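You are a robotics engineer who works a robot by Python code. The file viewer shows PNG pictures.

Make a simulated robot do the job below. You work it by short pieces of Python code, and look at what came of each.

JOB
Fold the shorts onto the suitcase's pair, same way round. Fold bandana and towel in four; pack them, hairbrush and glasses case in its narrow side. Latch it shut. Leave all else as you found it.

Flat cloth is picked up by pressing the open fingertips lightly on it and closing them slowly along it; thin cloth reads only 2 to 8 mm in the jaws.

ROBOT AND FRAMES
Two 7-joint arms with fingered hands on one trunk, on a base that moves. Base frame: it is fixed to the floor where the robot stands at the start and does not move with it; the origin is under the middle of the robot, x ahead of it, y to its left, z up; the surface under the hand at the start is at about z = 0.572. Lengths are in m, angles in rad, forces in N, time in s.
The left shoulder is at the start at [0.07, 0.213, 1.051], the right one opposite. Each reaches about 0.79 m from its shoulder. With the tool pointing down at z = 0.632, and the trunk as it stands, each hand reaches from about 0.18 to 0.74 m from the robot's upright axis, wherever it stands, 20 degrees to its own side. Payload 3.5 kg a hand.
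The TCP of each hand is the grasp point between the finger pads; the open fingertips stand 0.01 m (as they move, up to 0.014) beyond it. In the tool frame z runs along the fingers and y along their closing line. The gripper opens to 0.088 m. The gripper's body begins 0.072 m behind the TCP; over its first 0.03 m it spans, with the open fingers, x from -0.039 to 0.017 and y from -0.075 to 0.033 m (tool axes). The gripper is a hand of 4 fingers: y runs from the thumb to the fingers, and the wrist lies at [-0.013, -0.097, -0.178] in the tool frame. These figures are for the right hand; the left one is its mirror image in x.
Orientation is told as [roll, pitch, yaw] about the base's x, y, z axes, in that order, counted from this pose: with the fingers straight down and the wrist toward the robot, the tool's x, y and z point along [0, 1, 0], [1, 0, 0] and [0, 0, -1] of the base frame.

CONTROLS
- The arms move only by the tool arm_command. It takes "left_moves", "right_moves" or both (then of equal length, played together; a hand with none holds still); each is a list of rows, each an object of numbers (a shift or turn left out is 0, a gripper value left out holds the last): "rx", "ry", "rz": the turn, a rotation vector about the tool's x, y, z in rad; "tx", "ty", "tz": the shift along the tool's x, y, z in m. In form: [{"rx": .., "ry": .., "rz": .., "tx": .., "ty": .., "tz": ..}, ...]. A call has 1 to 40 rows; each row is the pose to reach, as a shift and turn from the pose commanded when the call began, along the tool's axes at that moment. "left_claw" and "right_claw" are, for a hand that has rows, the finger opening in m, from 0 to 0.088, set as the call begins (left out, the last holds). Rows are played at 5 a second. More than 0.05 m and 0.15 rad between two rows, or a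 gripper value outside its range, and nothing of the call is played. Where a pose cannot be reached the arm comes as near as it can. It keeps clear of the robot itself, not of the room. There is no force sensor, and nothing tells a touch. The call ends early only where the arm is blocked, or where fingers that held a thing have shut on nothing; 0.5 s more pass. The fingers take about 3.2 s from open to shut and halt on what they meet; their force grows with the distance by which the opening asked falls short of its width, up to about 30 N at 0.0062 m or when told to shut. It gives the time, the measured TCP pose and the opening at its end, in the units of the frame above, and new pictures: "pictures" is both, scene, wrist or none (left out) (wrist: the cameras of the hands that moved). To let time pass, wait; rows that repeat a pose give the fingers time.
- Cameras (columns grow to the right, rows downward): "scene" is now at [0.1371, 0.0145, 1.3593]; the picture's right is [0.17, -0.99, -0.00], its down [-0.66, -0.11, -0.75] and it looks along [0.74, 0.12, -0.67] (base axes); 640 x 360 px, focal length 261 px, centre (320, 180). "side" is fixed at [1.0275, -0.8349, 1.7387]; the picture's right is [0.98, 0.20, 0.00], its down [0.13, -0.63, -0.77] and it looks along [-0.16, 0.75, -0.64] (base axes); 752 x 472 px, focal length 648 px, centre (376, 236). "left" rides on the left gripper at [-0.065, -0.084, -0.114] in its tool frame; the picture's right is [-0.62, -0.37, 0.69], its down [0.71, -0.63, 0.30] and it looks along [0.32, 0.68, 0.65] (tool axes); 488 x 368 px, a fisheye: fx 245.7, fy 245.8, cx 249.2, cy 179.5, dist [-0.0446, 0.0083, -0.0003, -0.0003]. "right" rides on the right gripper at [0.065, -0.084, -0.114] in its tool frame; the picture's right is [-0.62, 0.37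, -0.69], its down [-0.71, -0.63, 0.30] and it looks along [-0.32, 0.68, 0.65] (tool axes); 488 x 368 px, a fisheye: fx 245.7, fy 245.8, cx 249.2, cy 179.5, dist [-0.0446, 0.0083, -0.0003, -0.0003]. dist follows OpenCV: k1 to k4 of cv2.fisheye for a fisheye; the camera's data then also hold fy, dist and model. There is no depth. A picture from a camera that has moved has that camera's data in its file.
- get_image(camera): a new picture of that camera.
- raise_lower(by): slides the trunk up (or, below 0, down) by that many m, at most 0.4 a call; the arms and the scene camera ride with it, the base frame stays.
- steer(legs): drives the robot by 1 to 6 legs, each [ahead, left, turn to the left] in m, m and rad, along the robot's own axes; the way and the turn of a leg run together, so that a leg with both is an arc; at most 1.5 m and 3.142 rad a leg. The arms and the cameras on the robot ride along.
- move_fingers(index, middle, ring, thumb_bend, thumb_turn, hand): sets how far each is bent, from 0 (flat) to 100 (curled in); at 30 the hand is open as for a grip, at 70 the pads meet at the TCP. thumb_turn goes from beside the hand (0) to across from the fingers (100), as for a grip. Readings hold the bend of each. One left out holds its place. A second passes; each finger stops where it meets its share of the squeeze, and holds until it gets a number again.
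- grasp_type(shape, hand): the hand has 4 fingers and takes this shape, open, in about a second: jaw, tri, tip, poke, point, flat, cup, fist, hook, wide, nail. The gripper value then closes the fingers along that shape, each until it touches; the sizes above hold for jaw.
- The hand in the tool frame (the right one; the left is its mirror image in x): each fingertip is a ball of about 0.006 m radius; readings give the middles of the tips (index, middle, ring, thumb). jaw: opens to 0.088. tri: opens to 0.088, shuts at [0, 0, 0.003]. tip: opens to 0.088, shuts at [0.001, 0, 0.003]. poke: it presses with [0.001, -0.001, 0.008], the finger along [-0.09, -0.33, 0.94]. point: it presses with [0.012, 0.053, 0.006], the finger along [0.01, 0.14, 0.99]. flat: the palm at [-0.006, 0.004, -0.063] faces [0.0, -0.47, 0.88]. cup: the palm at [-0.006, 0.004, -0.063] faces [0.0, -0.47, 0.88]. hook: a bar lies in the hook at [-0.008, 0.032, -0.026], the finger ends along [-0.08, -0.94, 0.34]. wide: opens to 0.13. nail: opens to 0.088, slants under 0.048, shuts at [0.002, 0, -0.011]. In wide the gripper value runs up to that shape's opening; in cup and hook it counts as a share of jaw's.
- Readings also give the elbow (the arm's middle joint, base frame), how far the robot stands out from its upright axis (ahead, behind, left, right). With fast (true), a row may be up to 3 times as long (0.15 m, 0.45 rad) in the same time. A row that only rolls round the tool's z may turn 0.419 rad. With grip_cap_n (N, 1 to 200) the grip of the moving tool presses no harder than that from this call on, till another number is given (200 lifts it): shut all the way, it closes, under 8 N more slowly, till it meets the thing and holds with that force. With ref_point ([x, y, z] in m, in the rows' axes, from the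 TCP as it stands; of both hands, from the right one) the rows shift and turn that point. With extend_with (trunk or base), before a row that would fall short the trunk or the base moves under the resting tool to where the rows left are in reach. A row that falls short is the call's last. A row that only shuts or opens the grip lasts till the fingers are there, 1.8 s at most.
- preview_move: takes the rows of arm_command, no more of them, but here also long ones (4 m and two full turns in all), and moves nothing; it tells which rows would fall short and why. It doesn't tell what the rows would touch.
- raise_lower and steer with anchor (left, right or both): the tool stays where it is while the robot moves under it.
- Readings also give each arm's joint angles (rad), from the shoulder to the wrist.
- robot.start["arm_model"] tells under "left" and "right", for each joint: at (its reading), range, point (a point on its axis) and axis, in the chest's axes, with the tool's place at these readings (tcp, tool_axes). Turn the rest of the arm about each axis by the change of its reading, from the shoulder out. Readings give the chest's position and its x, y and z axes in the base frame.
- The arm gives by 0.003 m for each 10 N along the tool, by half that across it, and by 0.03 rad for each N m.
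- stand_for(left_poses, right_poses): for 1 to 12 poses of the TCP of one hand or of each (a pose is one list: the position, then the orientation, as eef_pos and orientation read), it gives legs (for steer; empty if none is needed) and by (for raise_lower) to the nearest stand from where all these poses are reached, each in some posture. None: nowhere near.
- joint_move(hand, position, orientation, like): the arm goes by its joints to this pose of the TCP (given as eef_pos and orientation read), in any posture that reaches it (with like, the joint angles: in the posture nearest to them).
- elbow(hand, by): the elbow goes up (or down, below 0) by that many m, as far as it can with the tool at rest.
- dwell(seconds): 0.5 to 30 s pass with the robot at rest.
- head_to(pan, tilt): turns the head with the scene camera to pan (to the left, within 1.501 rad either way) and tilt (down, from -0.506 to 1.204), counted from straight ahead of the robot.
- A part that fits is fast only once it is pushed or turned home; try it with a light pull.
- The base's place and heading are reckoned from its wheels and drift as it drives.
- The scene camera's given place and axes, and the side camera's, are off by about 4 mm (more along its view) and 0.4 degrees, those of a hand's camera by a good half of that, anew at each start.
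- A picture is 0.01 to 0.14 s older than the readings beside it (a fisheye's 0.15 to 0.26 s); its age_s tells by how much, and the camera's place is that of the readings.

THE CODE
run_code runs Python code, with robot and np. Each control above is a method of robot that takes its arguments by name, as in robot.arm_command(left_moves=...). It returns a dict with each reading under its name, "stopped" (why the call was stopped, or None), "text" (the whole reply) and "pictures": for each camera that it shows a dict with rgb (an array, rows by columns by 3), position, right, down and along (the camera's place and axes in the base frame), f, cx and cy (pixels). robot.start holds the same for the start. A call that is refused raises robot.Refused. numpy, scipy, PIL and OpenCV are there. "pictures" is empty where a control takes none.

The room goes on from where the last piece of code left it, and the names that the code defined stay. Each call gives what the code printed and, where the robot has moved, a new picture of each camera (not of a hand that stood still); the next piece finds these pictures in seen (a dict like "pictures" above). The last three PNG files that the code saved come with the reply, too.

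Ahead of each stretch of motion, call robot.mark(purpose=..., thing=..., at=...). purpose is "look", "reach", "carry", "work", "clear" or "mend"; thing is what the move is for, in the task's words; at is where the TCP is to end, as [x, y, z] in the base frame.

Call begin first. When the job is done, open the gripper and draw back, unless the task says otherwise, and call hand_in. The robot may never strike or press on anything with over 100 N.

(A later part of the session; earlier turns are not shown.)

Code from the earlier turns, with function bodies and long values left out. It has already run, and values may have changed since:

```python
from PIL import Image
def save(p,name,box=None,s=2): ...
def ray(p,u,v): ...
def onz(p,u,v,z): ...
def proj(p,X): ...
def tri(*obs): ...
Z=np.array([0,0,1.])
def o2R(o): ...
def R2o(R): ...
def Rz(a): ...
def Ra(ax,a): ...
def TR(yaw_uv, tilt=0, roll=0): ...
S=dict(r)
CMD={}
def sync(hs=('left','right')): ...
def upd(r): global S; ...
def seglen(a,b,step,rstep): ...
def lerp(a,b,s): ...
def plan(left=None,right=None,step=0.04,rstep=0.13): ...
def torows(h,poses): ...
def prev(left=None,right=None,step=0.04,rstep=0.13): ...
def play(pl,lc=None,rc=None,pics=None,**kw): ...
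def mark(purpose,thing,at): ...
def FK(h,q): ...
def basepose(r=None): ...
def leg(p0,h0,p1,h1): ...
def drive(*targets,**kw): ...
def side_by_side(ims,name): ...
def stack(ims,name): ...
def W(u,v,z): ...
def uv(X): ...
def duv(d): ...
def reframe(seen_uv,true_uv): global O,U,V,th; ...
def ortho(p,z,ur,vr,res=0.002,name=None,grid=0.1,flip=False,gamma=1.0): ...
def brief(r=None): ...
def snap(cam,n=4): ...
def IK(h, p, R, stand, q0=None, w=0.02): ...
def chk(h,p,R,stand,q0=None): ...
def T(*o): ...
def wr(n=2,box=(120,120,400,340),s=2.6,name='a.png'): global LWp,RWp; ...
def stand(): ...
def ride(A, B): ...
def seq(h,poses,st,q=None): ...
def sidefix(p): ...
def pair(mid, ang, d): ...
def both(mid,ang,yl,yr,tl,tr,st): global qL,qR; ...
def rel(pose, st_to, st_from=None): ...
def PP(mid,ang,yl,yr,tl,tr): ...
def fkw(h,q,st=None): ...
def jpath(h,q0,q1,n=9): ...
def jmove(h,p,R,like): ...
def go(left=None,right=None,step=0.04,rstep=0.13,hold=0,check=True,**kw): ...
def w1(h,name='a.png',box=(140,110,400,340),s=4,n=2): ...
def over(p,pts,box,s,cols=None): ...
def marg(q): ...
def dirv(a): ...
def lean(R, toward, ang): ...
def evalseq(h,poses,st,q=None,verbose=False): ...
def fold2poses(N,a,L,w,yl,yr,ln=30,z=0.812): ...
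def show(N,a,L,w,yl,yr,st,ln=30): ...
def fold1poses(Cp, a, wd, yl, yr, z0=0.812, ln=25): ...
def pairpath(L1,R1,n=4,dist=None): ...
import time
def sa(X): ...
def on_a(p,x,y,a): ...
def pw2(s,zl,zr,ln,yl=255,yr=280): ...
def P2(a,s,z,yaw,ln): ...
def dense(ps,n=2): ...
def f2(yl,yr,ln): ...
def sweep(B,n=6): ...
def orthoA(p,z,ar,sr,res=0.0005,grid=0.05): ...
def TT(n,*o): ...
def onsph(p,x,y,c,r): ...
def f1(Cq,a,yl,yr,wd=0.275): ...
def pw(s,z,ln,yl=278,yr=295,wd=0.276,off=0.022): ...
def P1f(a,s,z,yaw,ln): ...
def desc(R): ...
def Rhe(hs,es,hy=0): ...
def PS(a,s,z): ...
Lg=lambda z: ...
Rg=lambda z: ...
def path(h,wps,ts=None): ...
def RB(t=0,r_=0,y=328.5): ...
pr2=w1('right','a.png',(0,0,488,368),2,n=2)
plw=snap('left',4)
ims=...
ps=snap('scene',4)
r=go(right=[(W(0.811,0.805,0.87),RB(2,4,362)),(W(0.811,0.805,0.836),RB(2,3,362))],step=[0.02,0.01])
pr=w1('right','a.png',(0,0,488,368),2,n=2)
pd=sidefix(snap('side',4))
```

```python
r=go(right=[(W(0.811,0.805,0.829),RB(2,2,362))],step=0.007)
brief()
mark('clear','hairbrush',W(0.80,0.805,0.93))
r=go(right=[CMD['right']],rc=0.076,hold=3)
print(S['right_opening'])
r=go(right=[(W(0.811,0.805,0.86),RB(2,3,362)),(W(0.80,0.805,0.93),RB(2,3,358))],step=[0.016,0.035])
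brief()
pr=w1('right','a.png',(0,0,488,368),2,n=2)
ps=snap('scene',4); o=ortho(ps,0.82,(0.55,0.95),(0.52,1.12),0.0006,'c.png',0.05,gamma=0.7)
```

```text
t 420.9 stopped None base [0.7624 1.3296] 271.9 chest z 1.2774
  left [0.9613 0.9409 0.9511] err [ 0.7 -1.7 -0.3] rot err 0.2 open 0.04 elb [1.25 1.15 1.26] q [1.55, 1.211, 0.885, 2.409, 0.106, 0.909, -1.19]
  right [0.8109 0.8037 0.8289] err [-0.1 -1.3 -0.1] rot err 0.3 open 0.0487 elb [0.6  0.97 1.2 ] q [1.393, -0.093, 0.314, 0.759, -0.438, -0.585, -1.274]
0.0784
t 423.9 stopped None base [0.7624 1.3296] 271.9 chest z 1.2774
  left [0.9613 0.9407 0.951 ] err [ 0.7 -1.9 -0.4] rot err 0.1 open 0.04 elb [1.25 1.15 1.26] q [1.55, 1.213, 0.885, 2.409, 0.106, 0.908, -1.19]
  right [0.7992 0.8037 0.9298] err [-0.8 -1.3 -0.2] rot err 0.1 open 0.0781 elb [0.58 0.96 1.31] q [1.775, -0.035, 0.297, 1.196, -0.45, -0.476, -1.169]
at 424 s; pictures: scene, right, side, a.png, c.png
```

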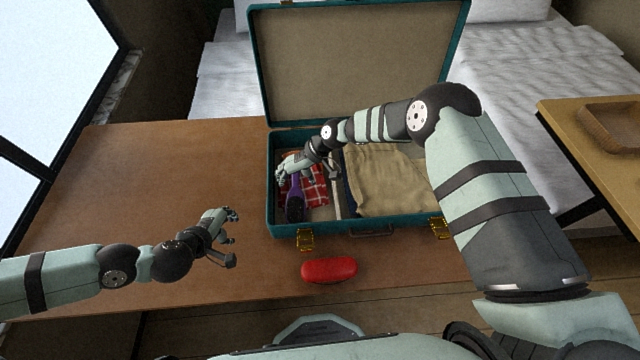

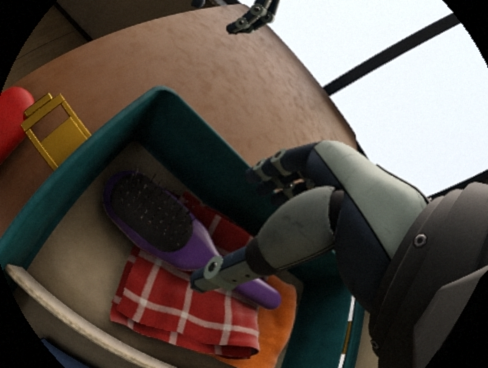

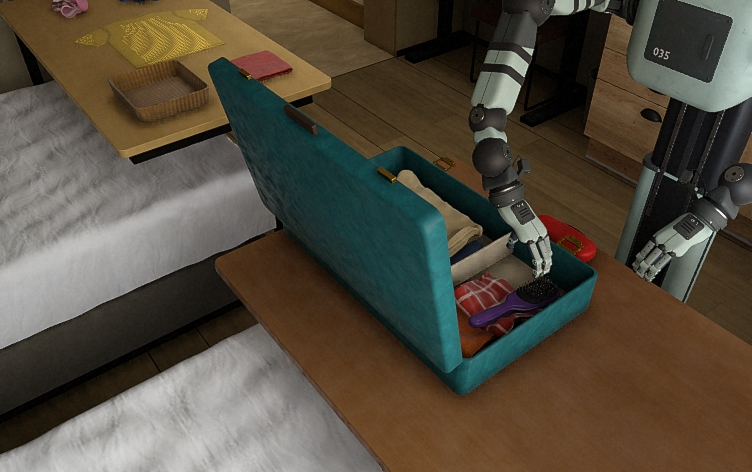

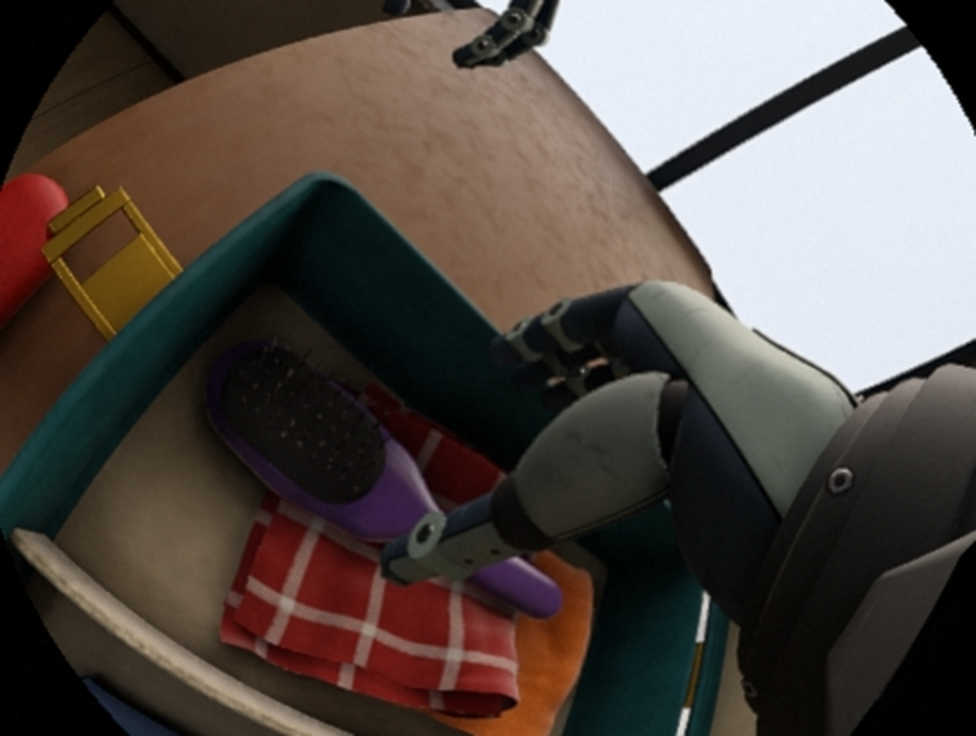

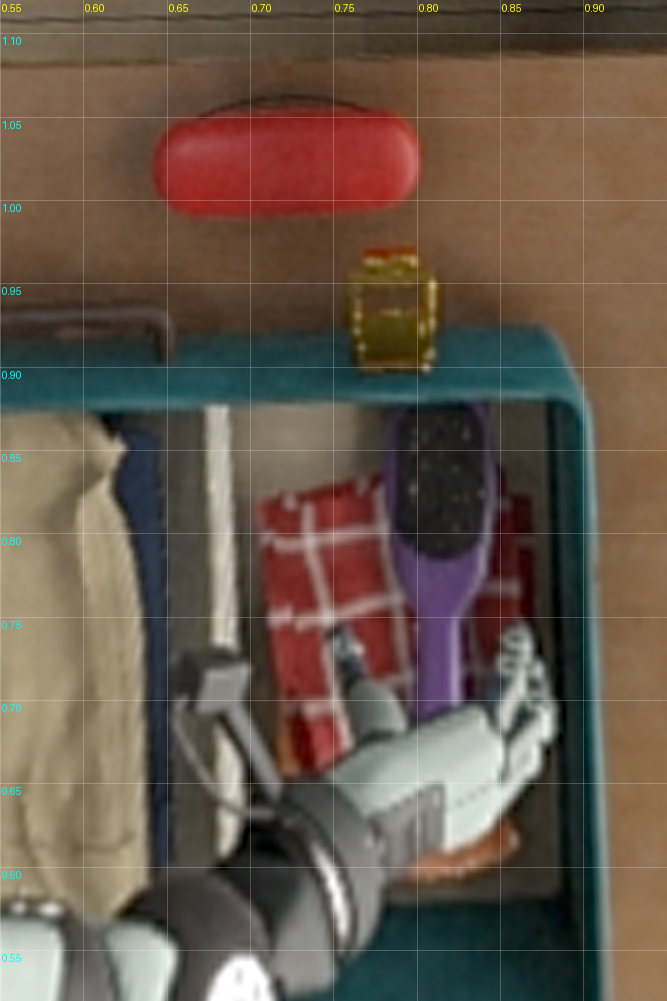

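```python
mark('reach','glasses case',W(0.709,1.022,0.815))
Rw=[(W(0.68,0.83,0.96),TR(335,4,3)),(W(0.55,0.86,0.975),TR(305,6,2)),(W(0.47,0.88,0.985),TR(288,8,0))]
Lw=[(W(0.87,0.975,0.94),TR(269,7,-10)),(W(0.745,1.012,0.925),TR(271,5,-8)),(W(0.711,1.022,0.875),TR(272,4,-4))]
r=go(left=Lw,right=Rw,step=0.04,lc=0.086)
brief()
plw=w1('left','a.png',(0,0,488,368),2,n=3)
o=ortho(plw,0.82,(0.58,0.86),(0.92,1.10),0.0003,'b.png',0.02)
```

```text
t 428.0 stopped None base [0.7624 1.3296] 271.9 chest z 1.2773
  left [0.7098 1.0213 0.8756] err [-1.2 -0.7  0.6] rot err 0.2 open 0.0828 elb [1.02 1.09 1.04] q [0.63, 0.225, 1.569, 2.016, 0.525, 1.752, -1.012]
  right [0.4671 0.8792 0.9846] err [-2.9 -0.8 -0.4] rot err 0.2 open 0.0778 elb [0.35 1.08 1.42] q [2.409, 0.744, -0.295, 2.204, -0.422, 0.401, -1.178]
at 428 s; pictures: scene, right, left, side, a.png, b.png
```

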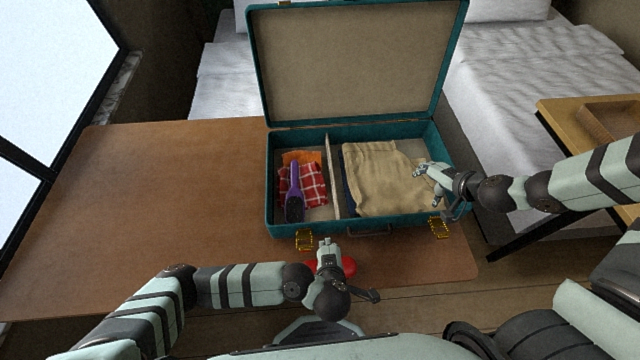

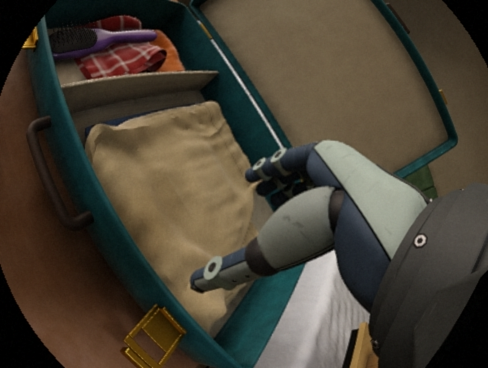

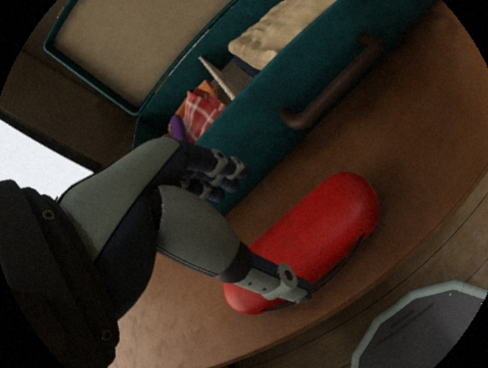

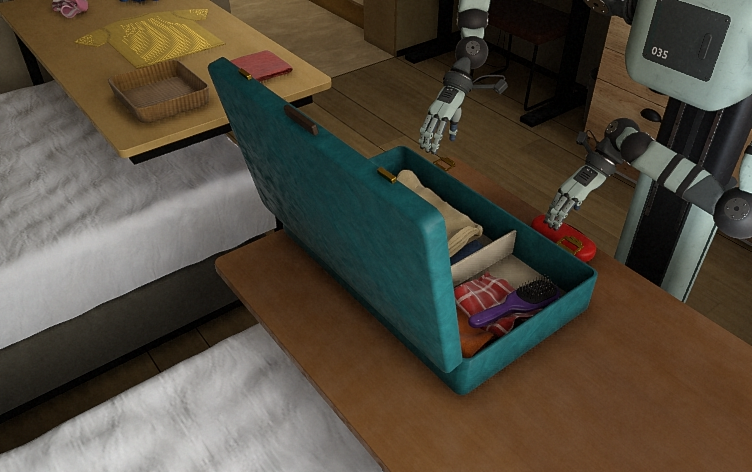

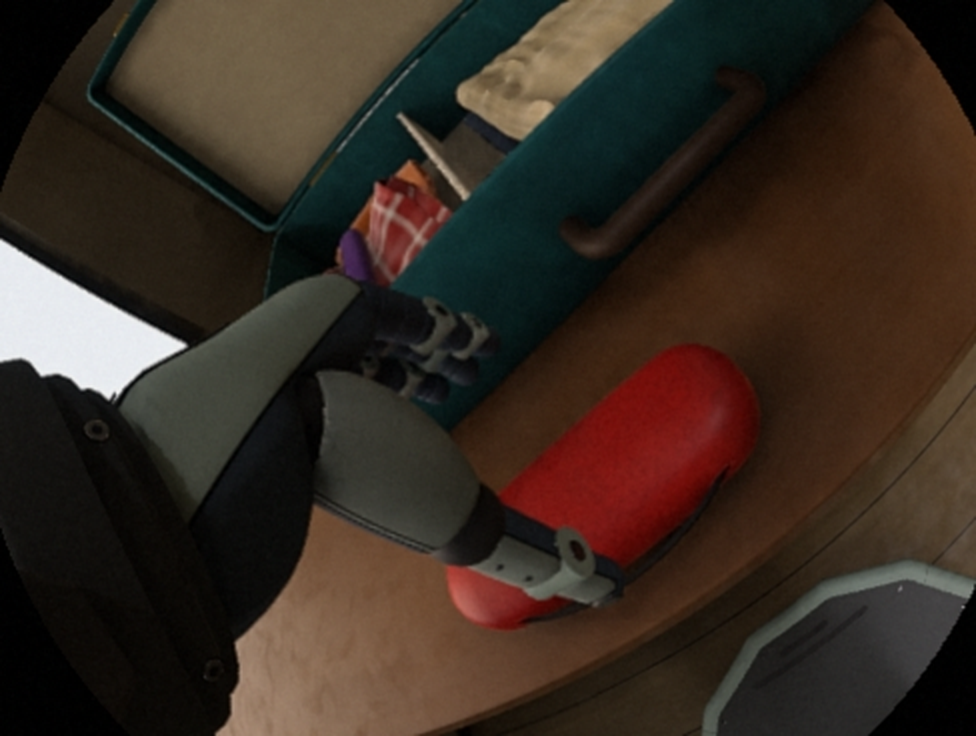

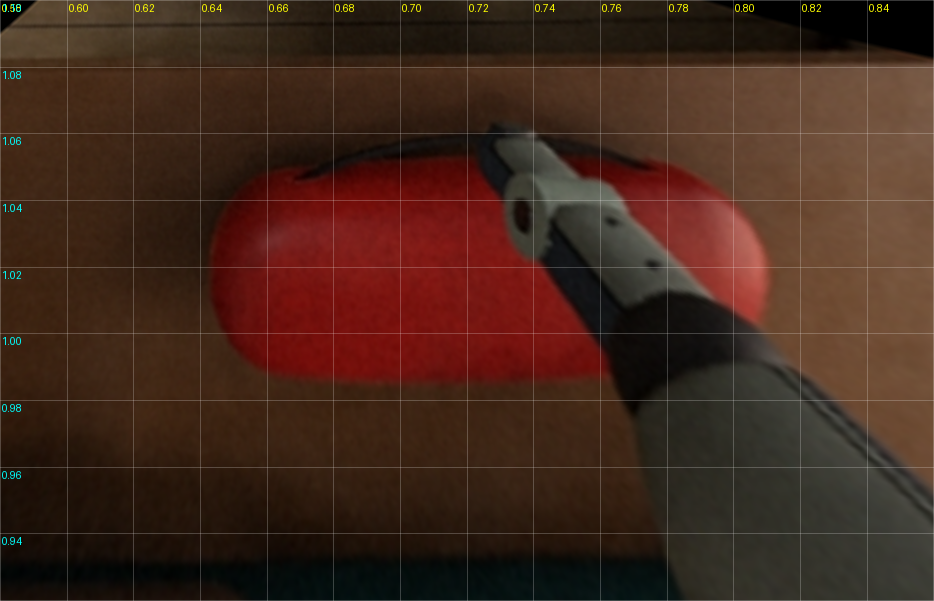

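```python
r=go(left=[(W(0.711,1.024,0.84),TR(272,4,-4)),(W(0.711,1.024,0.814),TR(272,4,-4))],step=[0.02,0.012])
brief()
r=go(left=[CMD['left']],lc=0.0,grip_cap_n=18,hold=5)
brief(); print(S['left_bend'],S['left_fingertips'])
plw=w1('left','a.png',(0,0,488,368),2,n=2)
```

```text
t 429.5 stopped None base [0.7624 1.3296] 271.9 chest z 1.2773
  left [0.71   1.0229 0.8139] err [-1.  -1.1 -0.1] rot err 0.2 open 0.0828 elb [1.   1.07 1.06] q [0.768, 0.164, 1.3, 1.824, 0.499, 1.6, -0.763]
  right [0.4677 0.8792 0.9845] err [-2.3 -0.8 -0.5] rot err 0.2 open 0.0778 elb [0.35 1.08 1.42] q [2.41, 0.745, -0.297, 2.204, -0.424, 0.4, -1.18]
t 432.4 stopped None base [0.7624 1.3296] 271.9 chest z 1.2773
  left [0.7099 1.0231 0.8141] err [-1.1 -0.9  0.1] rot err 0.2 open 0.0635 elb [1.   1.07 1.06] q [0.768, 0.164, 1.3, 1.826, 0.499, 1.6, -0.764]
  right [0.4677 0.8793 0.9845] err [-2.3 -0.7 -0.5] rot err 0.2 open 0.0778 elb [0.35 1.08 1.42] q [2.41, 0.745, -0.297, 2.204, -0.424, 0.4, -1.178]
[41.0, 43.0, 43.0, 41.0, 99.0] [[-0.0046, 0.0371, 0.0042], [0.0086, 0.0359, 0.0043], [0.0234, 0.0374, 0.0], [-0.0003, -0.0355, 0.0031]]
at 432 s; pictures: scene, left, side, a.png
```

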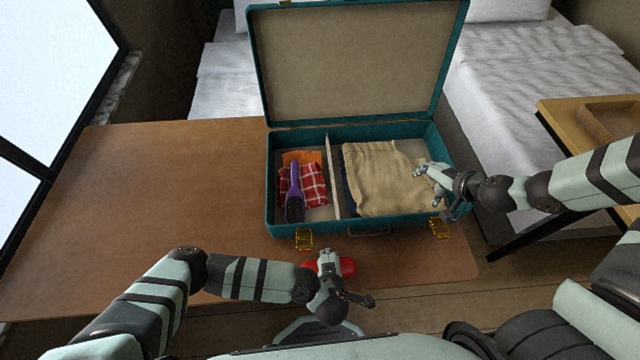

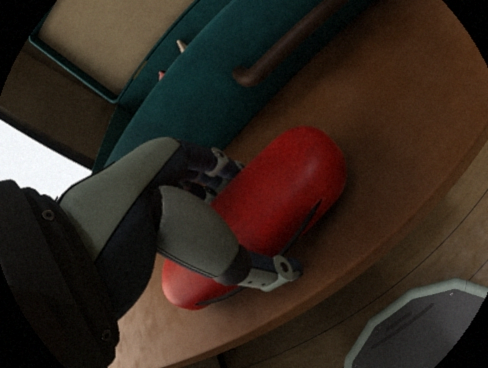

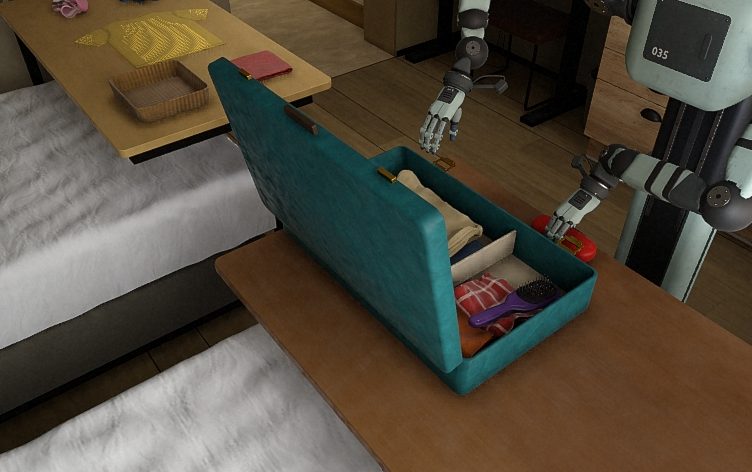

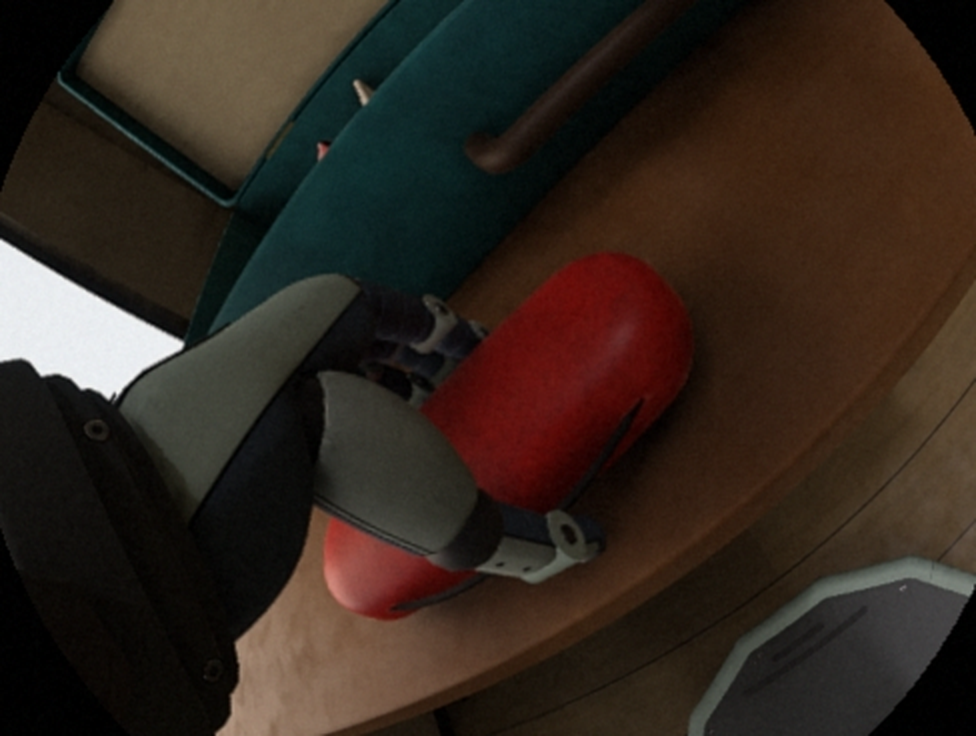

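```python
mark('carry','glasses case',W(0.75,0.72,0.846))
r=go(left=[(W(0.711,1.03,0.835),TR(272,4,-4)),(W(0.711,1.032,0.875),TR(272,4,-4))],step=[0.011,0.02])
brief(); print(S['left_bend'],S['left_fingertips'])
plw=w1('left','a.png',(0,0,488,368),2,n=2)
Cw=[(W(0.713,1.025,0.918),TR(271,4,-6)),(W(0.725,0.985,0.94),TR(255,4,-6)),(W(0.74,0.92,0.945),TR(225,4,-5)),(W(0.75,0.85,0.945),TR(190,5,-4))]
_=prev(Cw,None)
evalseq('left',Cw,stand(),q=np.array(S['left_joint angles']),verbose=True);
```

```text
t 433.8 stopped None base [0.7624 1.3296] 271.9 chest z 1.2773
  left [0.7107 1.0299 0.8747] err [-0.3 -2.1 -0.3] rot err 0.1 open 0.0629 elb [1.02 1.1  1.03] q [0.604, 0.218, 1.576, 2.025, 0.581, 1.778, -0.97]
  right [0.4676 0.8794 0.9844] err [-2.4 -0.6 -0.6] rot err 0.2 open 0.0778 elb [0.35 1.08 1.42] q [2.409, 0.747, -0.297, 2.204, -0.424, 0.398, -1.178]
[42.0, 43.0, 43.0, 41.0, 99.0] [[-0.0046, 0.0371, 0.0042], [0.0086, 0.0359, 0.0043], [0.0227, 0.0358, -0.0002], [-0.0003, -0.0355, 0.0031]]
every row is in reach
left fingertips at the last pose, as now bent (base frame): [[1.046, 0.157, 0.944], [1.039, 0.145, 0.943], [1.032, 0.133, 0.946], [1.103, 0.113, 0.939]]
left [0.713 1.025 0.918] err 0.000 0.00 [ 0.53  0.23  1.72  2.15  0.54  1.83 -1.16] [1.02 1.11 1.03]
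left [0.725 0.985 0.94 ] err 0.000 0.00 [ 0.36  0.3   2.1   2.21  0.6   1.55 -1.66] [1.04 1.15 1.01]
left [0.74  0.92  0.945] err 0.000 0.00 [ 0.66  0.38  2.26  1.97  1.18  0.83 -1.56] [1.07 1.08 1.07]
left [0.75  0.85  0.945] err 0.000 0.00 [ 0.94  0.29  2.25  1.35  1.27  0.2  -2.3 ] [1.05 1.02 1.12]
at 434 s; pictures: scene, left, side, a.png
```

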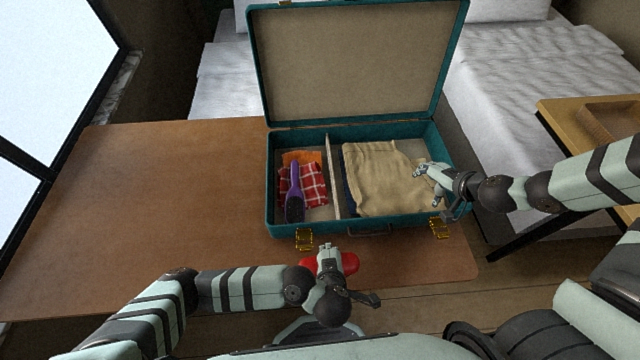

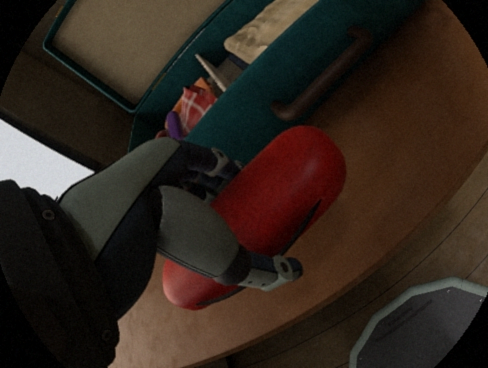

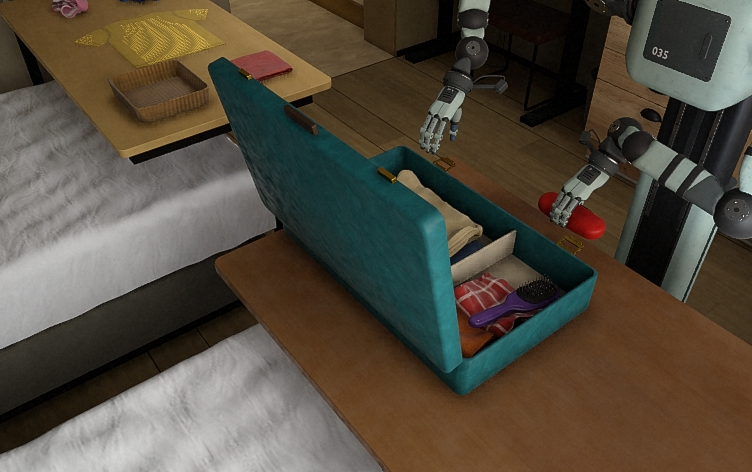

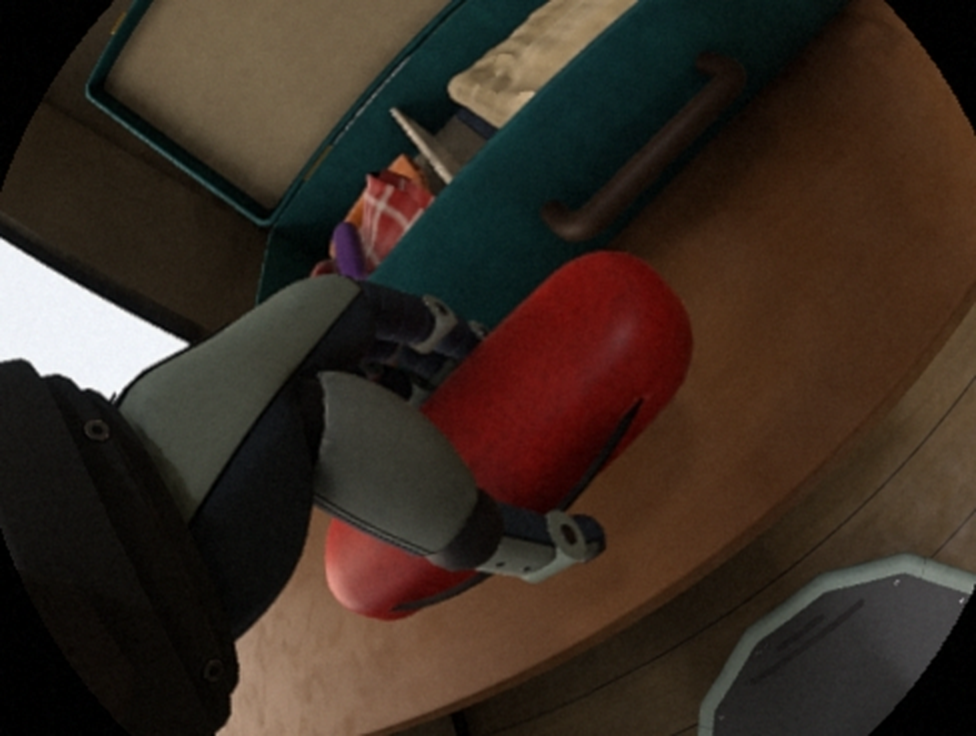

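```python
pd=sidefix(snap('side',8)); pr=snap('right',6)
save(pd,'a.png',(195,40,475,250),4.5)
save((255*(pr['rgb']/255.)**0.6).astype('u1'),'b.png',(340,0,488,170),6)
save(pd,'c.png',(410,190,610,410),5)
```

```text
at 434 s; pictures: a.png, b.png, c.png
```

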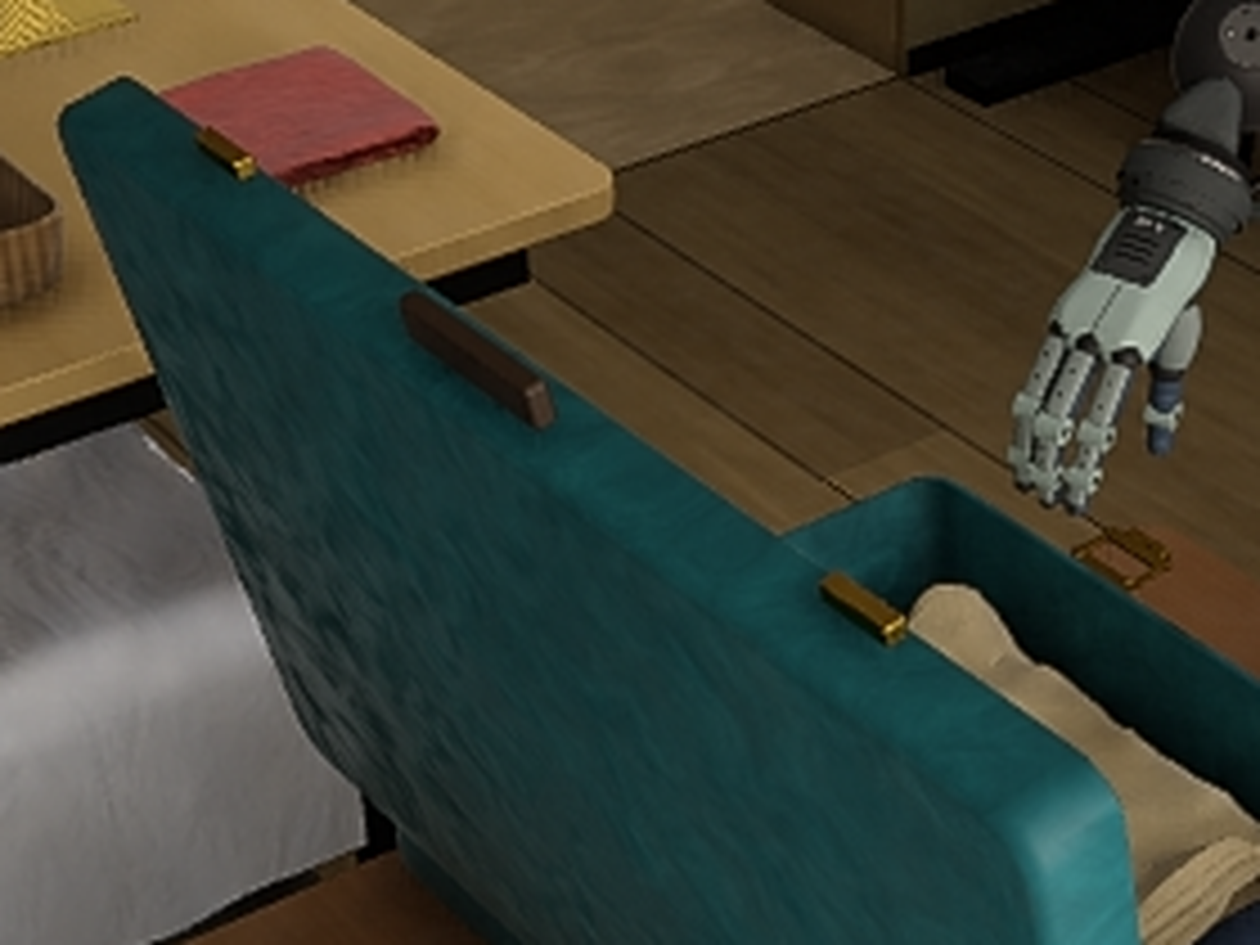

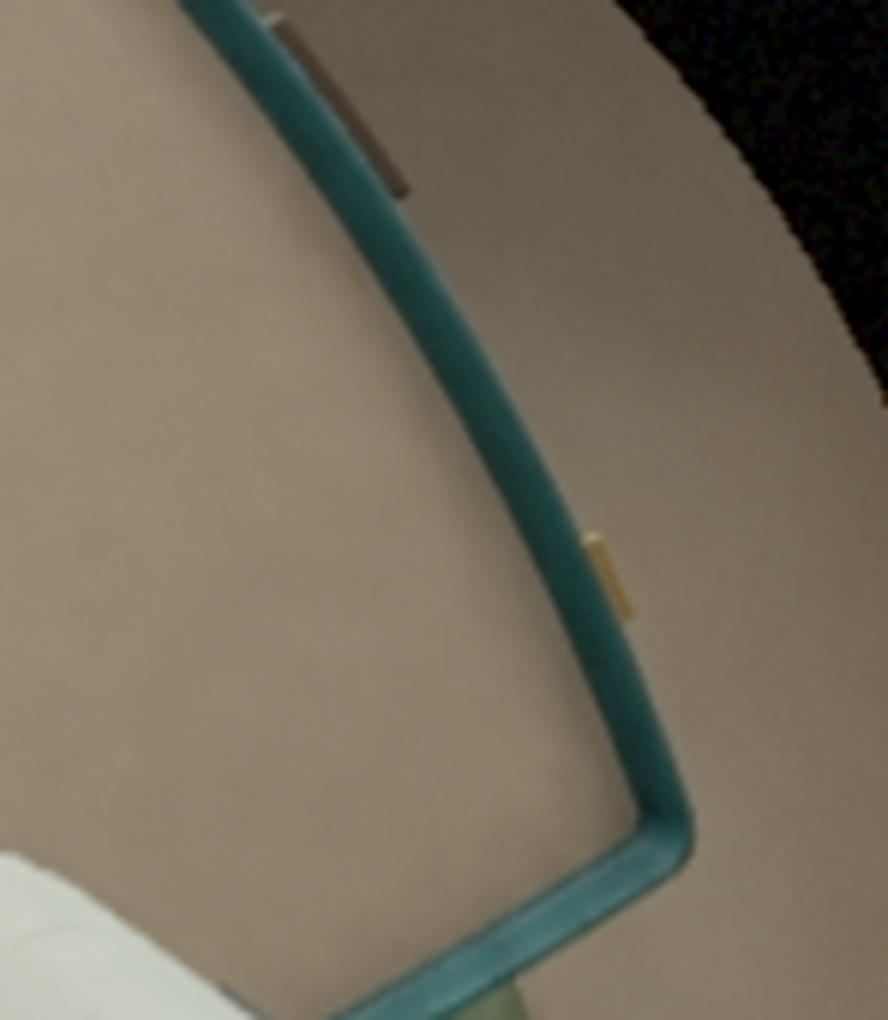

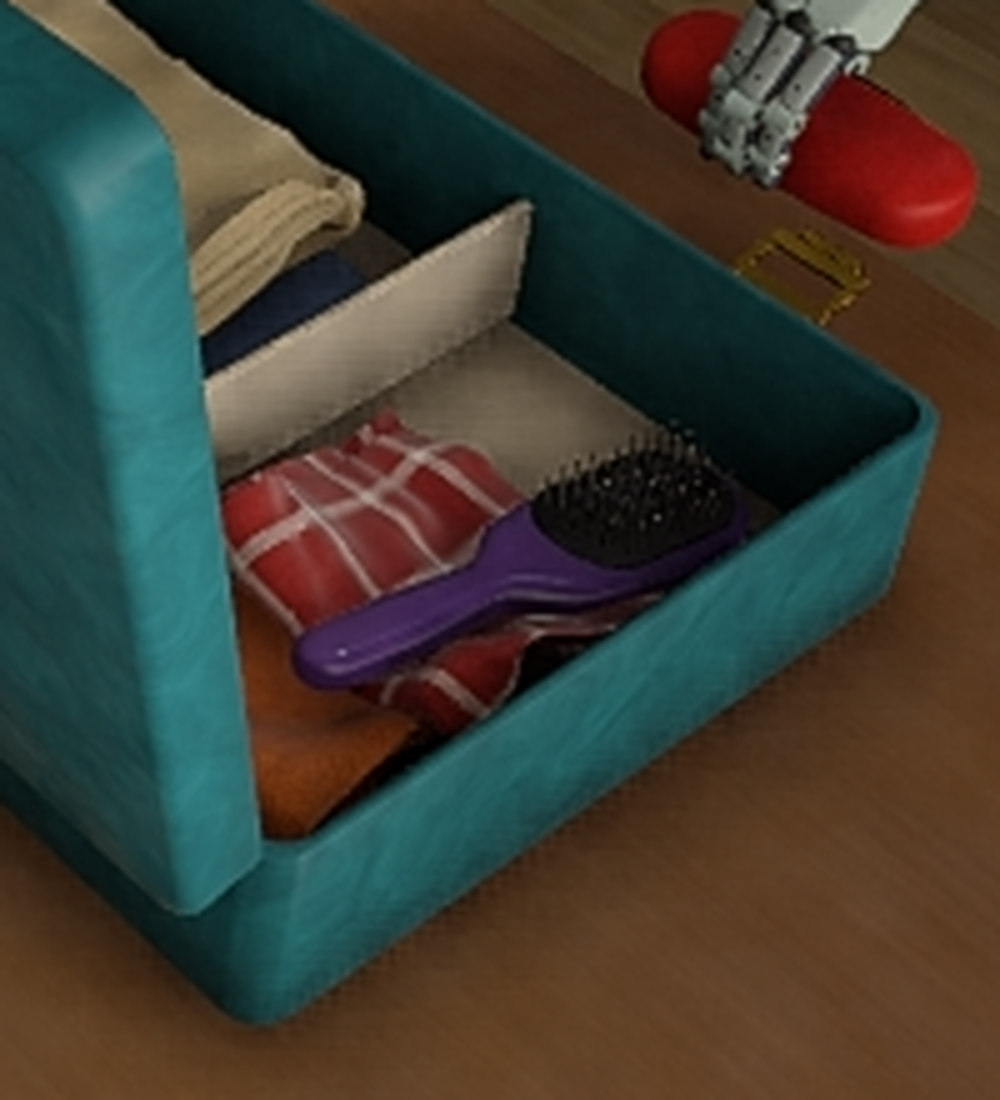

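```python
A=lambda x,y:(195+x/4.5,40+y/4.5); C=lambda x,y:(410+x/5,190+y/5)
def onu(p,xy,u0):
    o,d=ray(p,*xy); o_=uv(o); d_=uv(o+d)-o_; return o_+d_*(u0-o_[0])/d_[0]
print('rim +u edge',[uv(onz(pd,*C(*q),0.892)).round(4) for q in [(925,440),(330,838)]])
print('bottom +u edge',[uv(onz(pd,*C(*q),0.797)).round(4) for q in [(860,615),(310,1005)]])
print('front rim outer',[uv(onz(pd,*q,0.892)).round(4) for q in [C(900,378),C(400,45),A(960,490)]])
print('back bottom',[uv(onz(pd,*q,0.797)).round(4) for q in [C(215,1003),C(5,805),A(420,885)]])
print('-u rim',[uv(onz(pd,*A(*q),0.892)).round(4) for q in [(900,482),(800,528)]])
```

```text
rim +u edge [array([0.8764, 0.9005, 0.892 ]), array([0.8755, 0.5876, 0.892 ])]
bottom +u edge [array([0.8737, 0.8959, 0.797 ]), array([0.8745, 0.5918, 0.797 ])]
front rim outer [array([0.8487, 0.9213, 0.892 ]), array([0.5782, 0.9241, 0.892 ]), array([0.3129, 0.9144, 0.892 ])]
back bottom [array([0.8533, 0.566 , 0.797 ]), array([0.7393, 0.5657, 0.797 ]), array([0.315 , 0.5621, 0.797 ])]
-u rim [array([0.2867, 0.894 , 0.892 ]), array([0.2894, 0.8235, 0.892 ])]
at 434 s; pictures: none, as the robot has not moved
```

```python
u1=0.8755
rim=[onu(pd,C(*q),u1) for q in [(257,820),(215,480),(177,190)]]
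out=[onu(pd,C(*q),u1-0.004) for q in [(175,870),(125,550),(80,230)]]
print('rim',np.round(rim,4)); print('outer',np.round(out,4))
d=rim[2]-rim[0]; TH0=np.degrees(np.arctan2(d[2],d[1])); print('angle',TH0)
e=np.array([np.cos(np.radians(TH0)),np.sin(np.radians(TH0))]); nn=np.array([-e[1],e[0]])
# hinge: rim line meets z~0.895
H=rim[0][1:]-e*(rim[0][2]-0.894)/e[1]; print('hinge',H)
def rn(X): x=X[1:]-H; return np.array([X[0],x@e,x@nn]).round(4)
print('outer',[rn(x) for x in out])
# plane of top face: unknown r; rim edge of top face lies in n=0
def onn(xy,n0):
    o,dd=ray(pd,*xy); o_=uv(o); d_=uv(o+dd)-o_; t=(n0-(o_[1:]-H)@nn)/(d_[1:]@nn); return rn(o_+t*d_)
def onr(xy,r0):
    o,dd=ray(pd,*xy); o_=uv(o); d_=uv(o+dd)-o_; t=(r0-(o_[1:]-H)@e)/(d_[1:]@e); return rn(o_+t*d_)
tp=[onn(A(*q),0) for q in [(175,112),(700,478),(1060,738)]]; print('top rim edge',tp)
r0=np.mean([x[1] for x in tp])
print('tab base',[onr(A(*q),r0) for q in [(555,415),(538,428),(405,335)]])
print('catch base',[onr(A(*q),r0) for q in [(906,633),(892,645),(824,596),(255,172),(244,180),(198,143)]])
ut=onr(A(538,428),r0)[0]
print('tab end',[rn(onu(pd,A(*q),ut)) for q in [(530,392),(545,382),(555,415),(538,428)]])
ut=onr(A(892,645),r0)[0]
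print('catch end',[rn(onu(pd,A(*q),ut)) for q in [(887,628),(902,618),(906,633),(892,645)]])
```

```text
rim [[0.8755 0.5498 0.9291]
 [0.8755 0.5135 1.1023]
 [0.8755 0.4881 1.2198]]
outer [[0.8715 0.5185 0.9241]
 [0.8715 0.4843 1.0895]
 [0.8715 0.4591 1.2189]]
angle 101.97554686108991
hinge [0.5573 0.894 ]
outer [array([0.8715, 0.0375, 0.0317]), array([0.8715, 0.2064, 0.0308]), array([0.8715, 0.3382, 0.0286])]
top rim edge [array([0.3346, 0.3554, 0.    ]), array([0.6813, 0.3611, 0.    ]), array([0.8514, 0.3599, 0.    ])]
tab base [array([0.615 , 0.3588, 0.0112]), array([0.6161, 0.3588, 0.0189]), array([0.5366, 0.3588, 0.0206])]
catch base [array([0.7841, 0.3588, 0.0008]), array([0.7849, 0.3588, 0.0068]), array([0.7527, 0.3588, 0.0069]), array([0.4037, 0.3588, 0.0029]), array([0.4048, 0.3588, 0.0084]), array([0.3675, 0.3588, 0.0071])]
tab end [array([0.6161, 0.3731, 0.018 ]), array([0.6161, 0.3734, 0.0119]), array([0.6161, 0.3597, 0.0117]), array([0.6161, 0.3588, 0.0189])]
catch end [array([0.7849, 0.366 , 0.0074]), array([0.7849, 0.366 , 0.0017]), array([0.7849, 0.3597, 0.0013]), array([0.7849, 0.3588, 0.0069])]
at 434 s; pictures: none, as the robot has not moved
```

```python
HV,HZ=0.556,0.894; UT=0.592; YA=271.5
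def lidpt(thd,r_,n_,u_=UT):
    a=np.radians(thd); dv=r_*np.cos(a)-n_*np.sin(a); dz=r_*np.sin(a)+n_*np.cos(a)
    return W(u_,HV,HZ)-dirv(YA)*dv+Z*dz
TT=np.array([0,-0.036,0.003])
def lidpose(thd,tilt,yaw,r_=0.35,n_=-0.007,u_=UT):
    R=TR(yaw,tilt); return (lidpt(thd,r_,n_,u_)-R@TT,R)
ths=[102,85,65,45,25,0]; rr=[0.325,0.33,0.34,0.345,0.35,0.367]; nn_=[-0.007]*5+[0.006]
res=[];t0=time.time()
for h in ('right','left'):
  sg=1 if h=='right' else -1
  for du in (0.0,0.1,0.2,0.35,-0.1):
    for v in (1.18,1.22):
      for (t1,t2,y2) in [(25,35,0),(25,35,30),(25,45,45),(30,30,15)]:
        s=(UT+sg*du,v,272,1.277)
        P=[lidpose(a,t1+(t2-t1)*(102-a)/102,YA+sg*y2*(102-a)/102,b,c) for a,b,c in zip(ths,rr,nn_)]
        w,E,els=evalseq(h,P,s); res.append((E*10-w,h,np.round(s,2).tolist(),(t1,t2,y2),round(w,3),round(E,4)))
res.sort(key=lambda x:x[0])
for x in res[:16]: print(x[1:])
print(time.time()-t0)
```

```text
('left', [0.24, 1.22, 272.0, 1.28], (25, 45, 45), np.float64(0.164), np.float64(0.0001))
('right', [0.94, 1.22, 272.0, 1.28], (25, 45, 45), np.float64(0.108), np.float64(0.0))
('left', [0.24, 1.18, 272.0, 1.28], (25, 45, 45), np.float64(0.022), np.float64(0.0))
('right', [0.94, 1.18, 272.0, 1.28], (25, 45, 45), np.float64(0.02), np.float64(0.0))
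('right', [0.94, 1.22, 272.0, 1.28], (30, 30, 15), np.float64(0.02), np.float64(0.0))
('right', [0.94, 1.22, 272.0, 1.28], (25, 35, 30), np.float64(0.02), np.float64(0.0))
('left', [0.24, 1.22, 272.0, 1.28], (30, 30, 15), np.float64(0.02), np.float64(0.0))
('left', [0.24, 1.18, 272.0, 1.28], (25, 35, 30), np.float64(0.02), np.float64(0.0))
('left', [0.24, 1.22, 272.0, 1.28], (25, 35, 30), np.float64(0.02), np.float64(0.0001))
('right', [0.94, 1.18, 272.0, 1.28], (25, 35, 30), np.float64(0.02), np.float64(0.0001))
('left', [0.69, 1.18, 272.0, 1.28], (25, 35, 30), np.float64(0.02), np.float64(0.0006))
('right', [0.49, 1.22, 272.0, 1.28], (30, 30, 15), np.float64(0.02), np.float64(0.0008))
('left', [0.69, 1.18, 272.0, 1.28], (25, 45, 45), np.float64(0.02), np.float64(0.0011))
('right', [0.94, 1.18, 272.0, 1.28], (30, 30, 15), np.float64(0.02), np.float64(0.0018))
('right', [0.49, 1.22, 272.0, 1.28], (25, 35, 30), np.float64(0.02), np.float64(0.0046))
('right', [0.49, 1.22, 272.0, 1.28], (25, 45, 45), np.float64(0.02), np.float64(0.0046))
11.887005805969238
at 434 s; pictures: none, as the robot has not moved
```

```python
def LP(t1,t2,y2,u_=UT,y1=0): return [lidpose(a,t1+(t2-t1)*(102-a)/102,YA+y1+(y2-y1)*(102-a)/102,b,c,u_) for a,b,c in zip(ths,rr,nn_)]
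for s in [(0.94,1.22,272,1.277),(0.85,1.24,265,1.277),(0.80,1.24,272,1.277),(0.6,1.25,272,1.277)]:
    print(s); evalseq('right',LP(28,42,35),s,verbose=True)
```

```text
(0.94, 1.22, 272, 1.277)
right [0.594 0.465 1.233] err 0.000 0.00 [ 2.2   0.65  0.57  1.1   0.23 -0.06 -0.83] [0.57 0.92 1.4 ]
right [0.595 0.562 1.243] err 0.000 0.00 [ 2.56  0.97  0.46  1.63  0.27  0.08 -1.01] [0.5  1.01 1.41]
right [0.595 0.678 1.221] err 0.000 0.00 [ 2.73  1.62  0.74  2.05  0.69  0.17 -1.39] [0.43 1.11 1.27]
right [0.595 0.779 1.157] err 0.000 0.00 [ 2.52  2.16  1.05  2.3   0.86  0.03 -1.7 ] [0.47 1.2  1.15]
right [0.596 0.853 1.06 ] err 0.000 0.00 [ 2.33  2.53  1.01  2.26  0.82 -0.25 -2.17] [0.54 1.28 1.11]
right [0.597 0.903 0.926] err 0.000 0.00 [ 2.28  2.55  0.66  1.85  0.75 -0.61 -2.72] [0.54 1.3  1.11]
(0.85, 1.24, 265, 1.277)
right [0.594 0.465 1.233] err 0.000 0.00 [ 2.04  0.25  0.65  0.85  0.29 -0.09 -0.65] [0.55 0.92 1.39]
right [0.595 0.562 1.243] err 0.000 0.00 [ 2.35  0.55  0.61  1.54  0.23  0.18 -0.73] [0.47 1.   1.44]
right [0.595 0.678 1.221] err 0.000 0.00 [ 2.58  0.91  0.49  2.06  0.16  0.35 -0.96] [0.4  1.08 1.43]
right [0.595 0.779 1.157] err 0.000 0.00 [ 2.62  1.49  0.41  2.4   0.19  0.4  -1.48] [0.34 1.17 1.29]
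right [0.596 0.853 1.06 ] err 0.000 0.00 [ 2.28  1.96  0.4   2.43  0.09  0.14 -2.09] [0.36 1.27 1.19]
right [0.597 0.903 0.926] err 0.000 0.00 [ 2.4   2.17 -0.    2.06  0.08 -0.34 -2.52] [0.4  1.3  1.13]
(0.8, 1.24, 272, 1.277)
right [0.594 0.465 1.233] err 0.000 0.00 [ 2.15  0.37  0.66  1.09  0.38  0.08 -0.62] [0.51 0.91 1.41]
right [0.595 0.562 1.243] err 0.000 0.00 [ 2.43  0.64  0.61  1.69  0.36  0.3  -0.68] [0.43 0.97 1.45]
right [0.595 0.678 1.221] err 0.000 0.00 [ 2.67  0.99  0.5   2.2   0.34  0.5  -0.87] [0.35 1.05 1.42]
right [0.595 0.779 1.157] err 0.010 0.04 [ 2.7   1.66  0.45  2.49  0.4   0.51 -1.43] [0.3  1.13 1.25]
right [0.596 0.853 1.06 ] err 0.012 0.05 [ 2.52  2.55  0.53  2.49  0.65  0.17 -2.21] [0.41 1.27 1.07]
right [0.597 0.903 0.926] err 0.000 0.00 [ 2.29  2.55  0.23  2.17  0.35 -0.24 -2.7 ] [0.41 1.31 1.1 ]
(0.6, 1.25, 272, 1.277)
right [0.594 0.465 1.233] err 0.000 0.00 [ 1.98 -0.2   0.6   0.59  0.58 -0.09 -0.35] [0.48 0.9  1.37]
right [0.595 0.562 1.243] err 0.000 0.00 [ 2.34  0.04  0.71  1.44  0.57  0.29 -0.19] [0.41 0.94 1.47]
right [0.595 0.678 1.221] err 0.000 0.00 [ 2.52  0.15  0.76  2.03  0.62  0.61 -0.01] [0.37 0.98 1.51]
right [0.595 0.779 1.157] err 0.000 0.00 [ 2.51 -0.04  0.76  2.42  0.87  1.02  0.49] [0.43 0.98 1.5 ]
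right [0.596 0.853 1.06 ] err 0.006 0.01 [ 1.52  0.42  1.2   2.49  1.16  1.66 -0.2 ] [0.3  0.89 1.25]
right [0.597 0.903 0.926] err 0.002 0.02 [ 1.56 -0.38  0.21  2.2   0.42  1.99  0.13] [0.51 0.9  1.25]
at 434 s; pictures: none, as the robot has not moved
```

```python
Pl=[(W(0.75,0.735,0.945),TR(181.5,5,-4)),(W(0.75,0.735,0.846),TR(181.5,5,-4))]
for s in [(0.85,1.24,265,1.277),(0.87,1.24,264,1.277),(0.88,1.23,266,1.277),(0.86,1.245,261,1.277),(0.89,1.24,263,1.277)]:
    print(s,np.round(evalseq('right',LP(28,42,35),s)[:2],3),np.round(evalseq('left',Pl,s)[:2],3))
SL=(0.87,1.24,264,1.277)
pp=rel(Pl[0],SL); print(uv(pp[0]))
Cw=[(W(0.713,1.025,0.918),TR(271,4,-6)),(W(0.72,0.985,0.94),TR(257,4,-6)),(W(0.72,0.91,0.945),TR(228,4,-5)),pp]
_=prev(Cw,None)
```

```text
(0.85, 1.24, 265, 1.277) [0.081 0.   ] [0.417 0.   ]
(0.87, 1.24, 264, 1.277) [0.129 0.   ] [0.387 0.   ]
(0.88, 1.23, 266, 1.277) [0.116 0.   ] [0.32 0.  ]
(0.86, 1.245, 261, 1.277) [0.147 0.   ] [0.487 0.   ]
(0.89, 1.24, 263, 1.277) [0.182 0.   ] [0.356 0.   ]
[0.7132 0.8128 0.9453]
every row is in reach
left fingertips at the last pose, as now bent (base frame): [[0.994, 0.156, 0.945], [0.987, 0.144, 0.943], [0.979, 0.132, 0.946], [1.051, 0.111, 0.939]]
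at 434 s; pictures: scene, side
```

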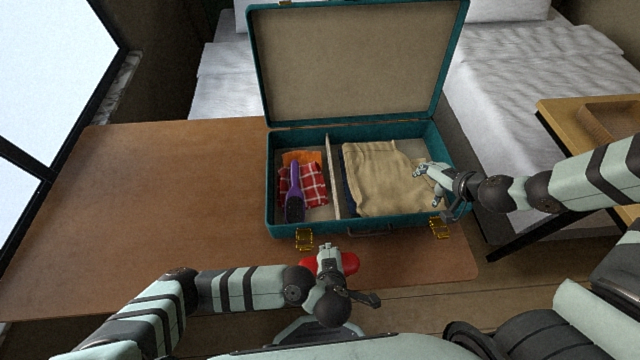

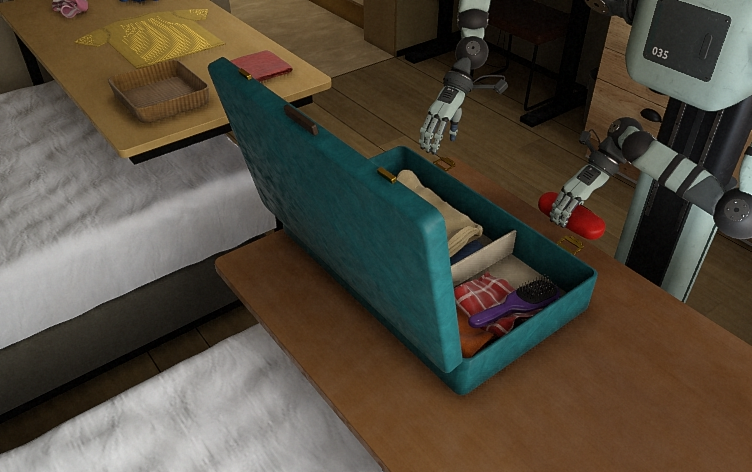

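```python
mark('carry','glasses case',W(0.75,0.735,0.846))
r=go(left=Cw,step=[0.022,0.025,0.028,0.028],rstep=0.11)
brief(); print(S['left_bend'])
if not r['stopped'] and S['left_opening']>0.055:
    r=drive(SL[:3])
ps=snap('scene',4); o=ortho(ps,0.892,(0.25,1.0),(0.5,1.05),0.0007,'c.png',0.05,gamma=0.7)
plw=w1('left','a.png',(0,0,488,368),2,n=2)
```

```text
t 438.3 stopped None base [0.7624 1.3296] 271.9 chest z 1.2776
  left [0.7121 0.8106 0.9445] err [-1.1 -2.2 -0.8] rot err 0.2 open 0.0629 elb [1.   1.   1.16] q [1.114, 0.154, 2.07, 1.042, 1.154, 0.058, -2.368]
  right [0.4677 0.879  0.9847] err [-2.3 -1.  -0.3] rot err 0.2 open 0.0778 elb [0.35 1.08 1.42] q [2.41, 0.747, -0.298, 2.208, -0.426, 0.401, -1.183]
[42.0, 43.0, 43.0, 41.0, 99.0]
[[ 0.086  0.111 -0.138]]
t 440.2 stopped None base [0.8648 1.2386] 264.4 chest z 1.2773
  left [0.7468 0.7325 0.9446] err [0. 0. 0.] rot err 0.0 open 0.0614 elb [1.06 0.88 1.16] q [1.115, 0.152, 2.068, 1.038, 1.155, 0.056, -2.367]
  right [0.5143 0.8334 0.9845] err [0. 0. 0.] rot err 0.0 open 0.0778 elb [0.42 1.05 1.42] q [2.412, 0.749, -0.3, 2.206, -0.426, 0.4, -1.183]
at 440 s; pictures: scene, right, left, side, c.png, a.png
```

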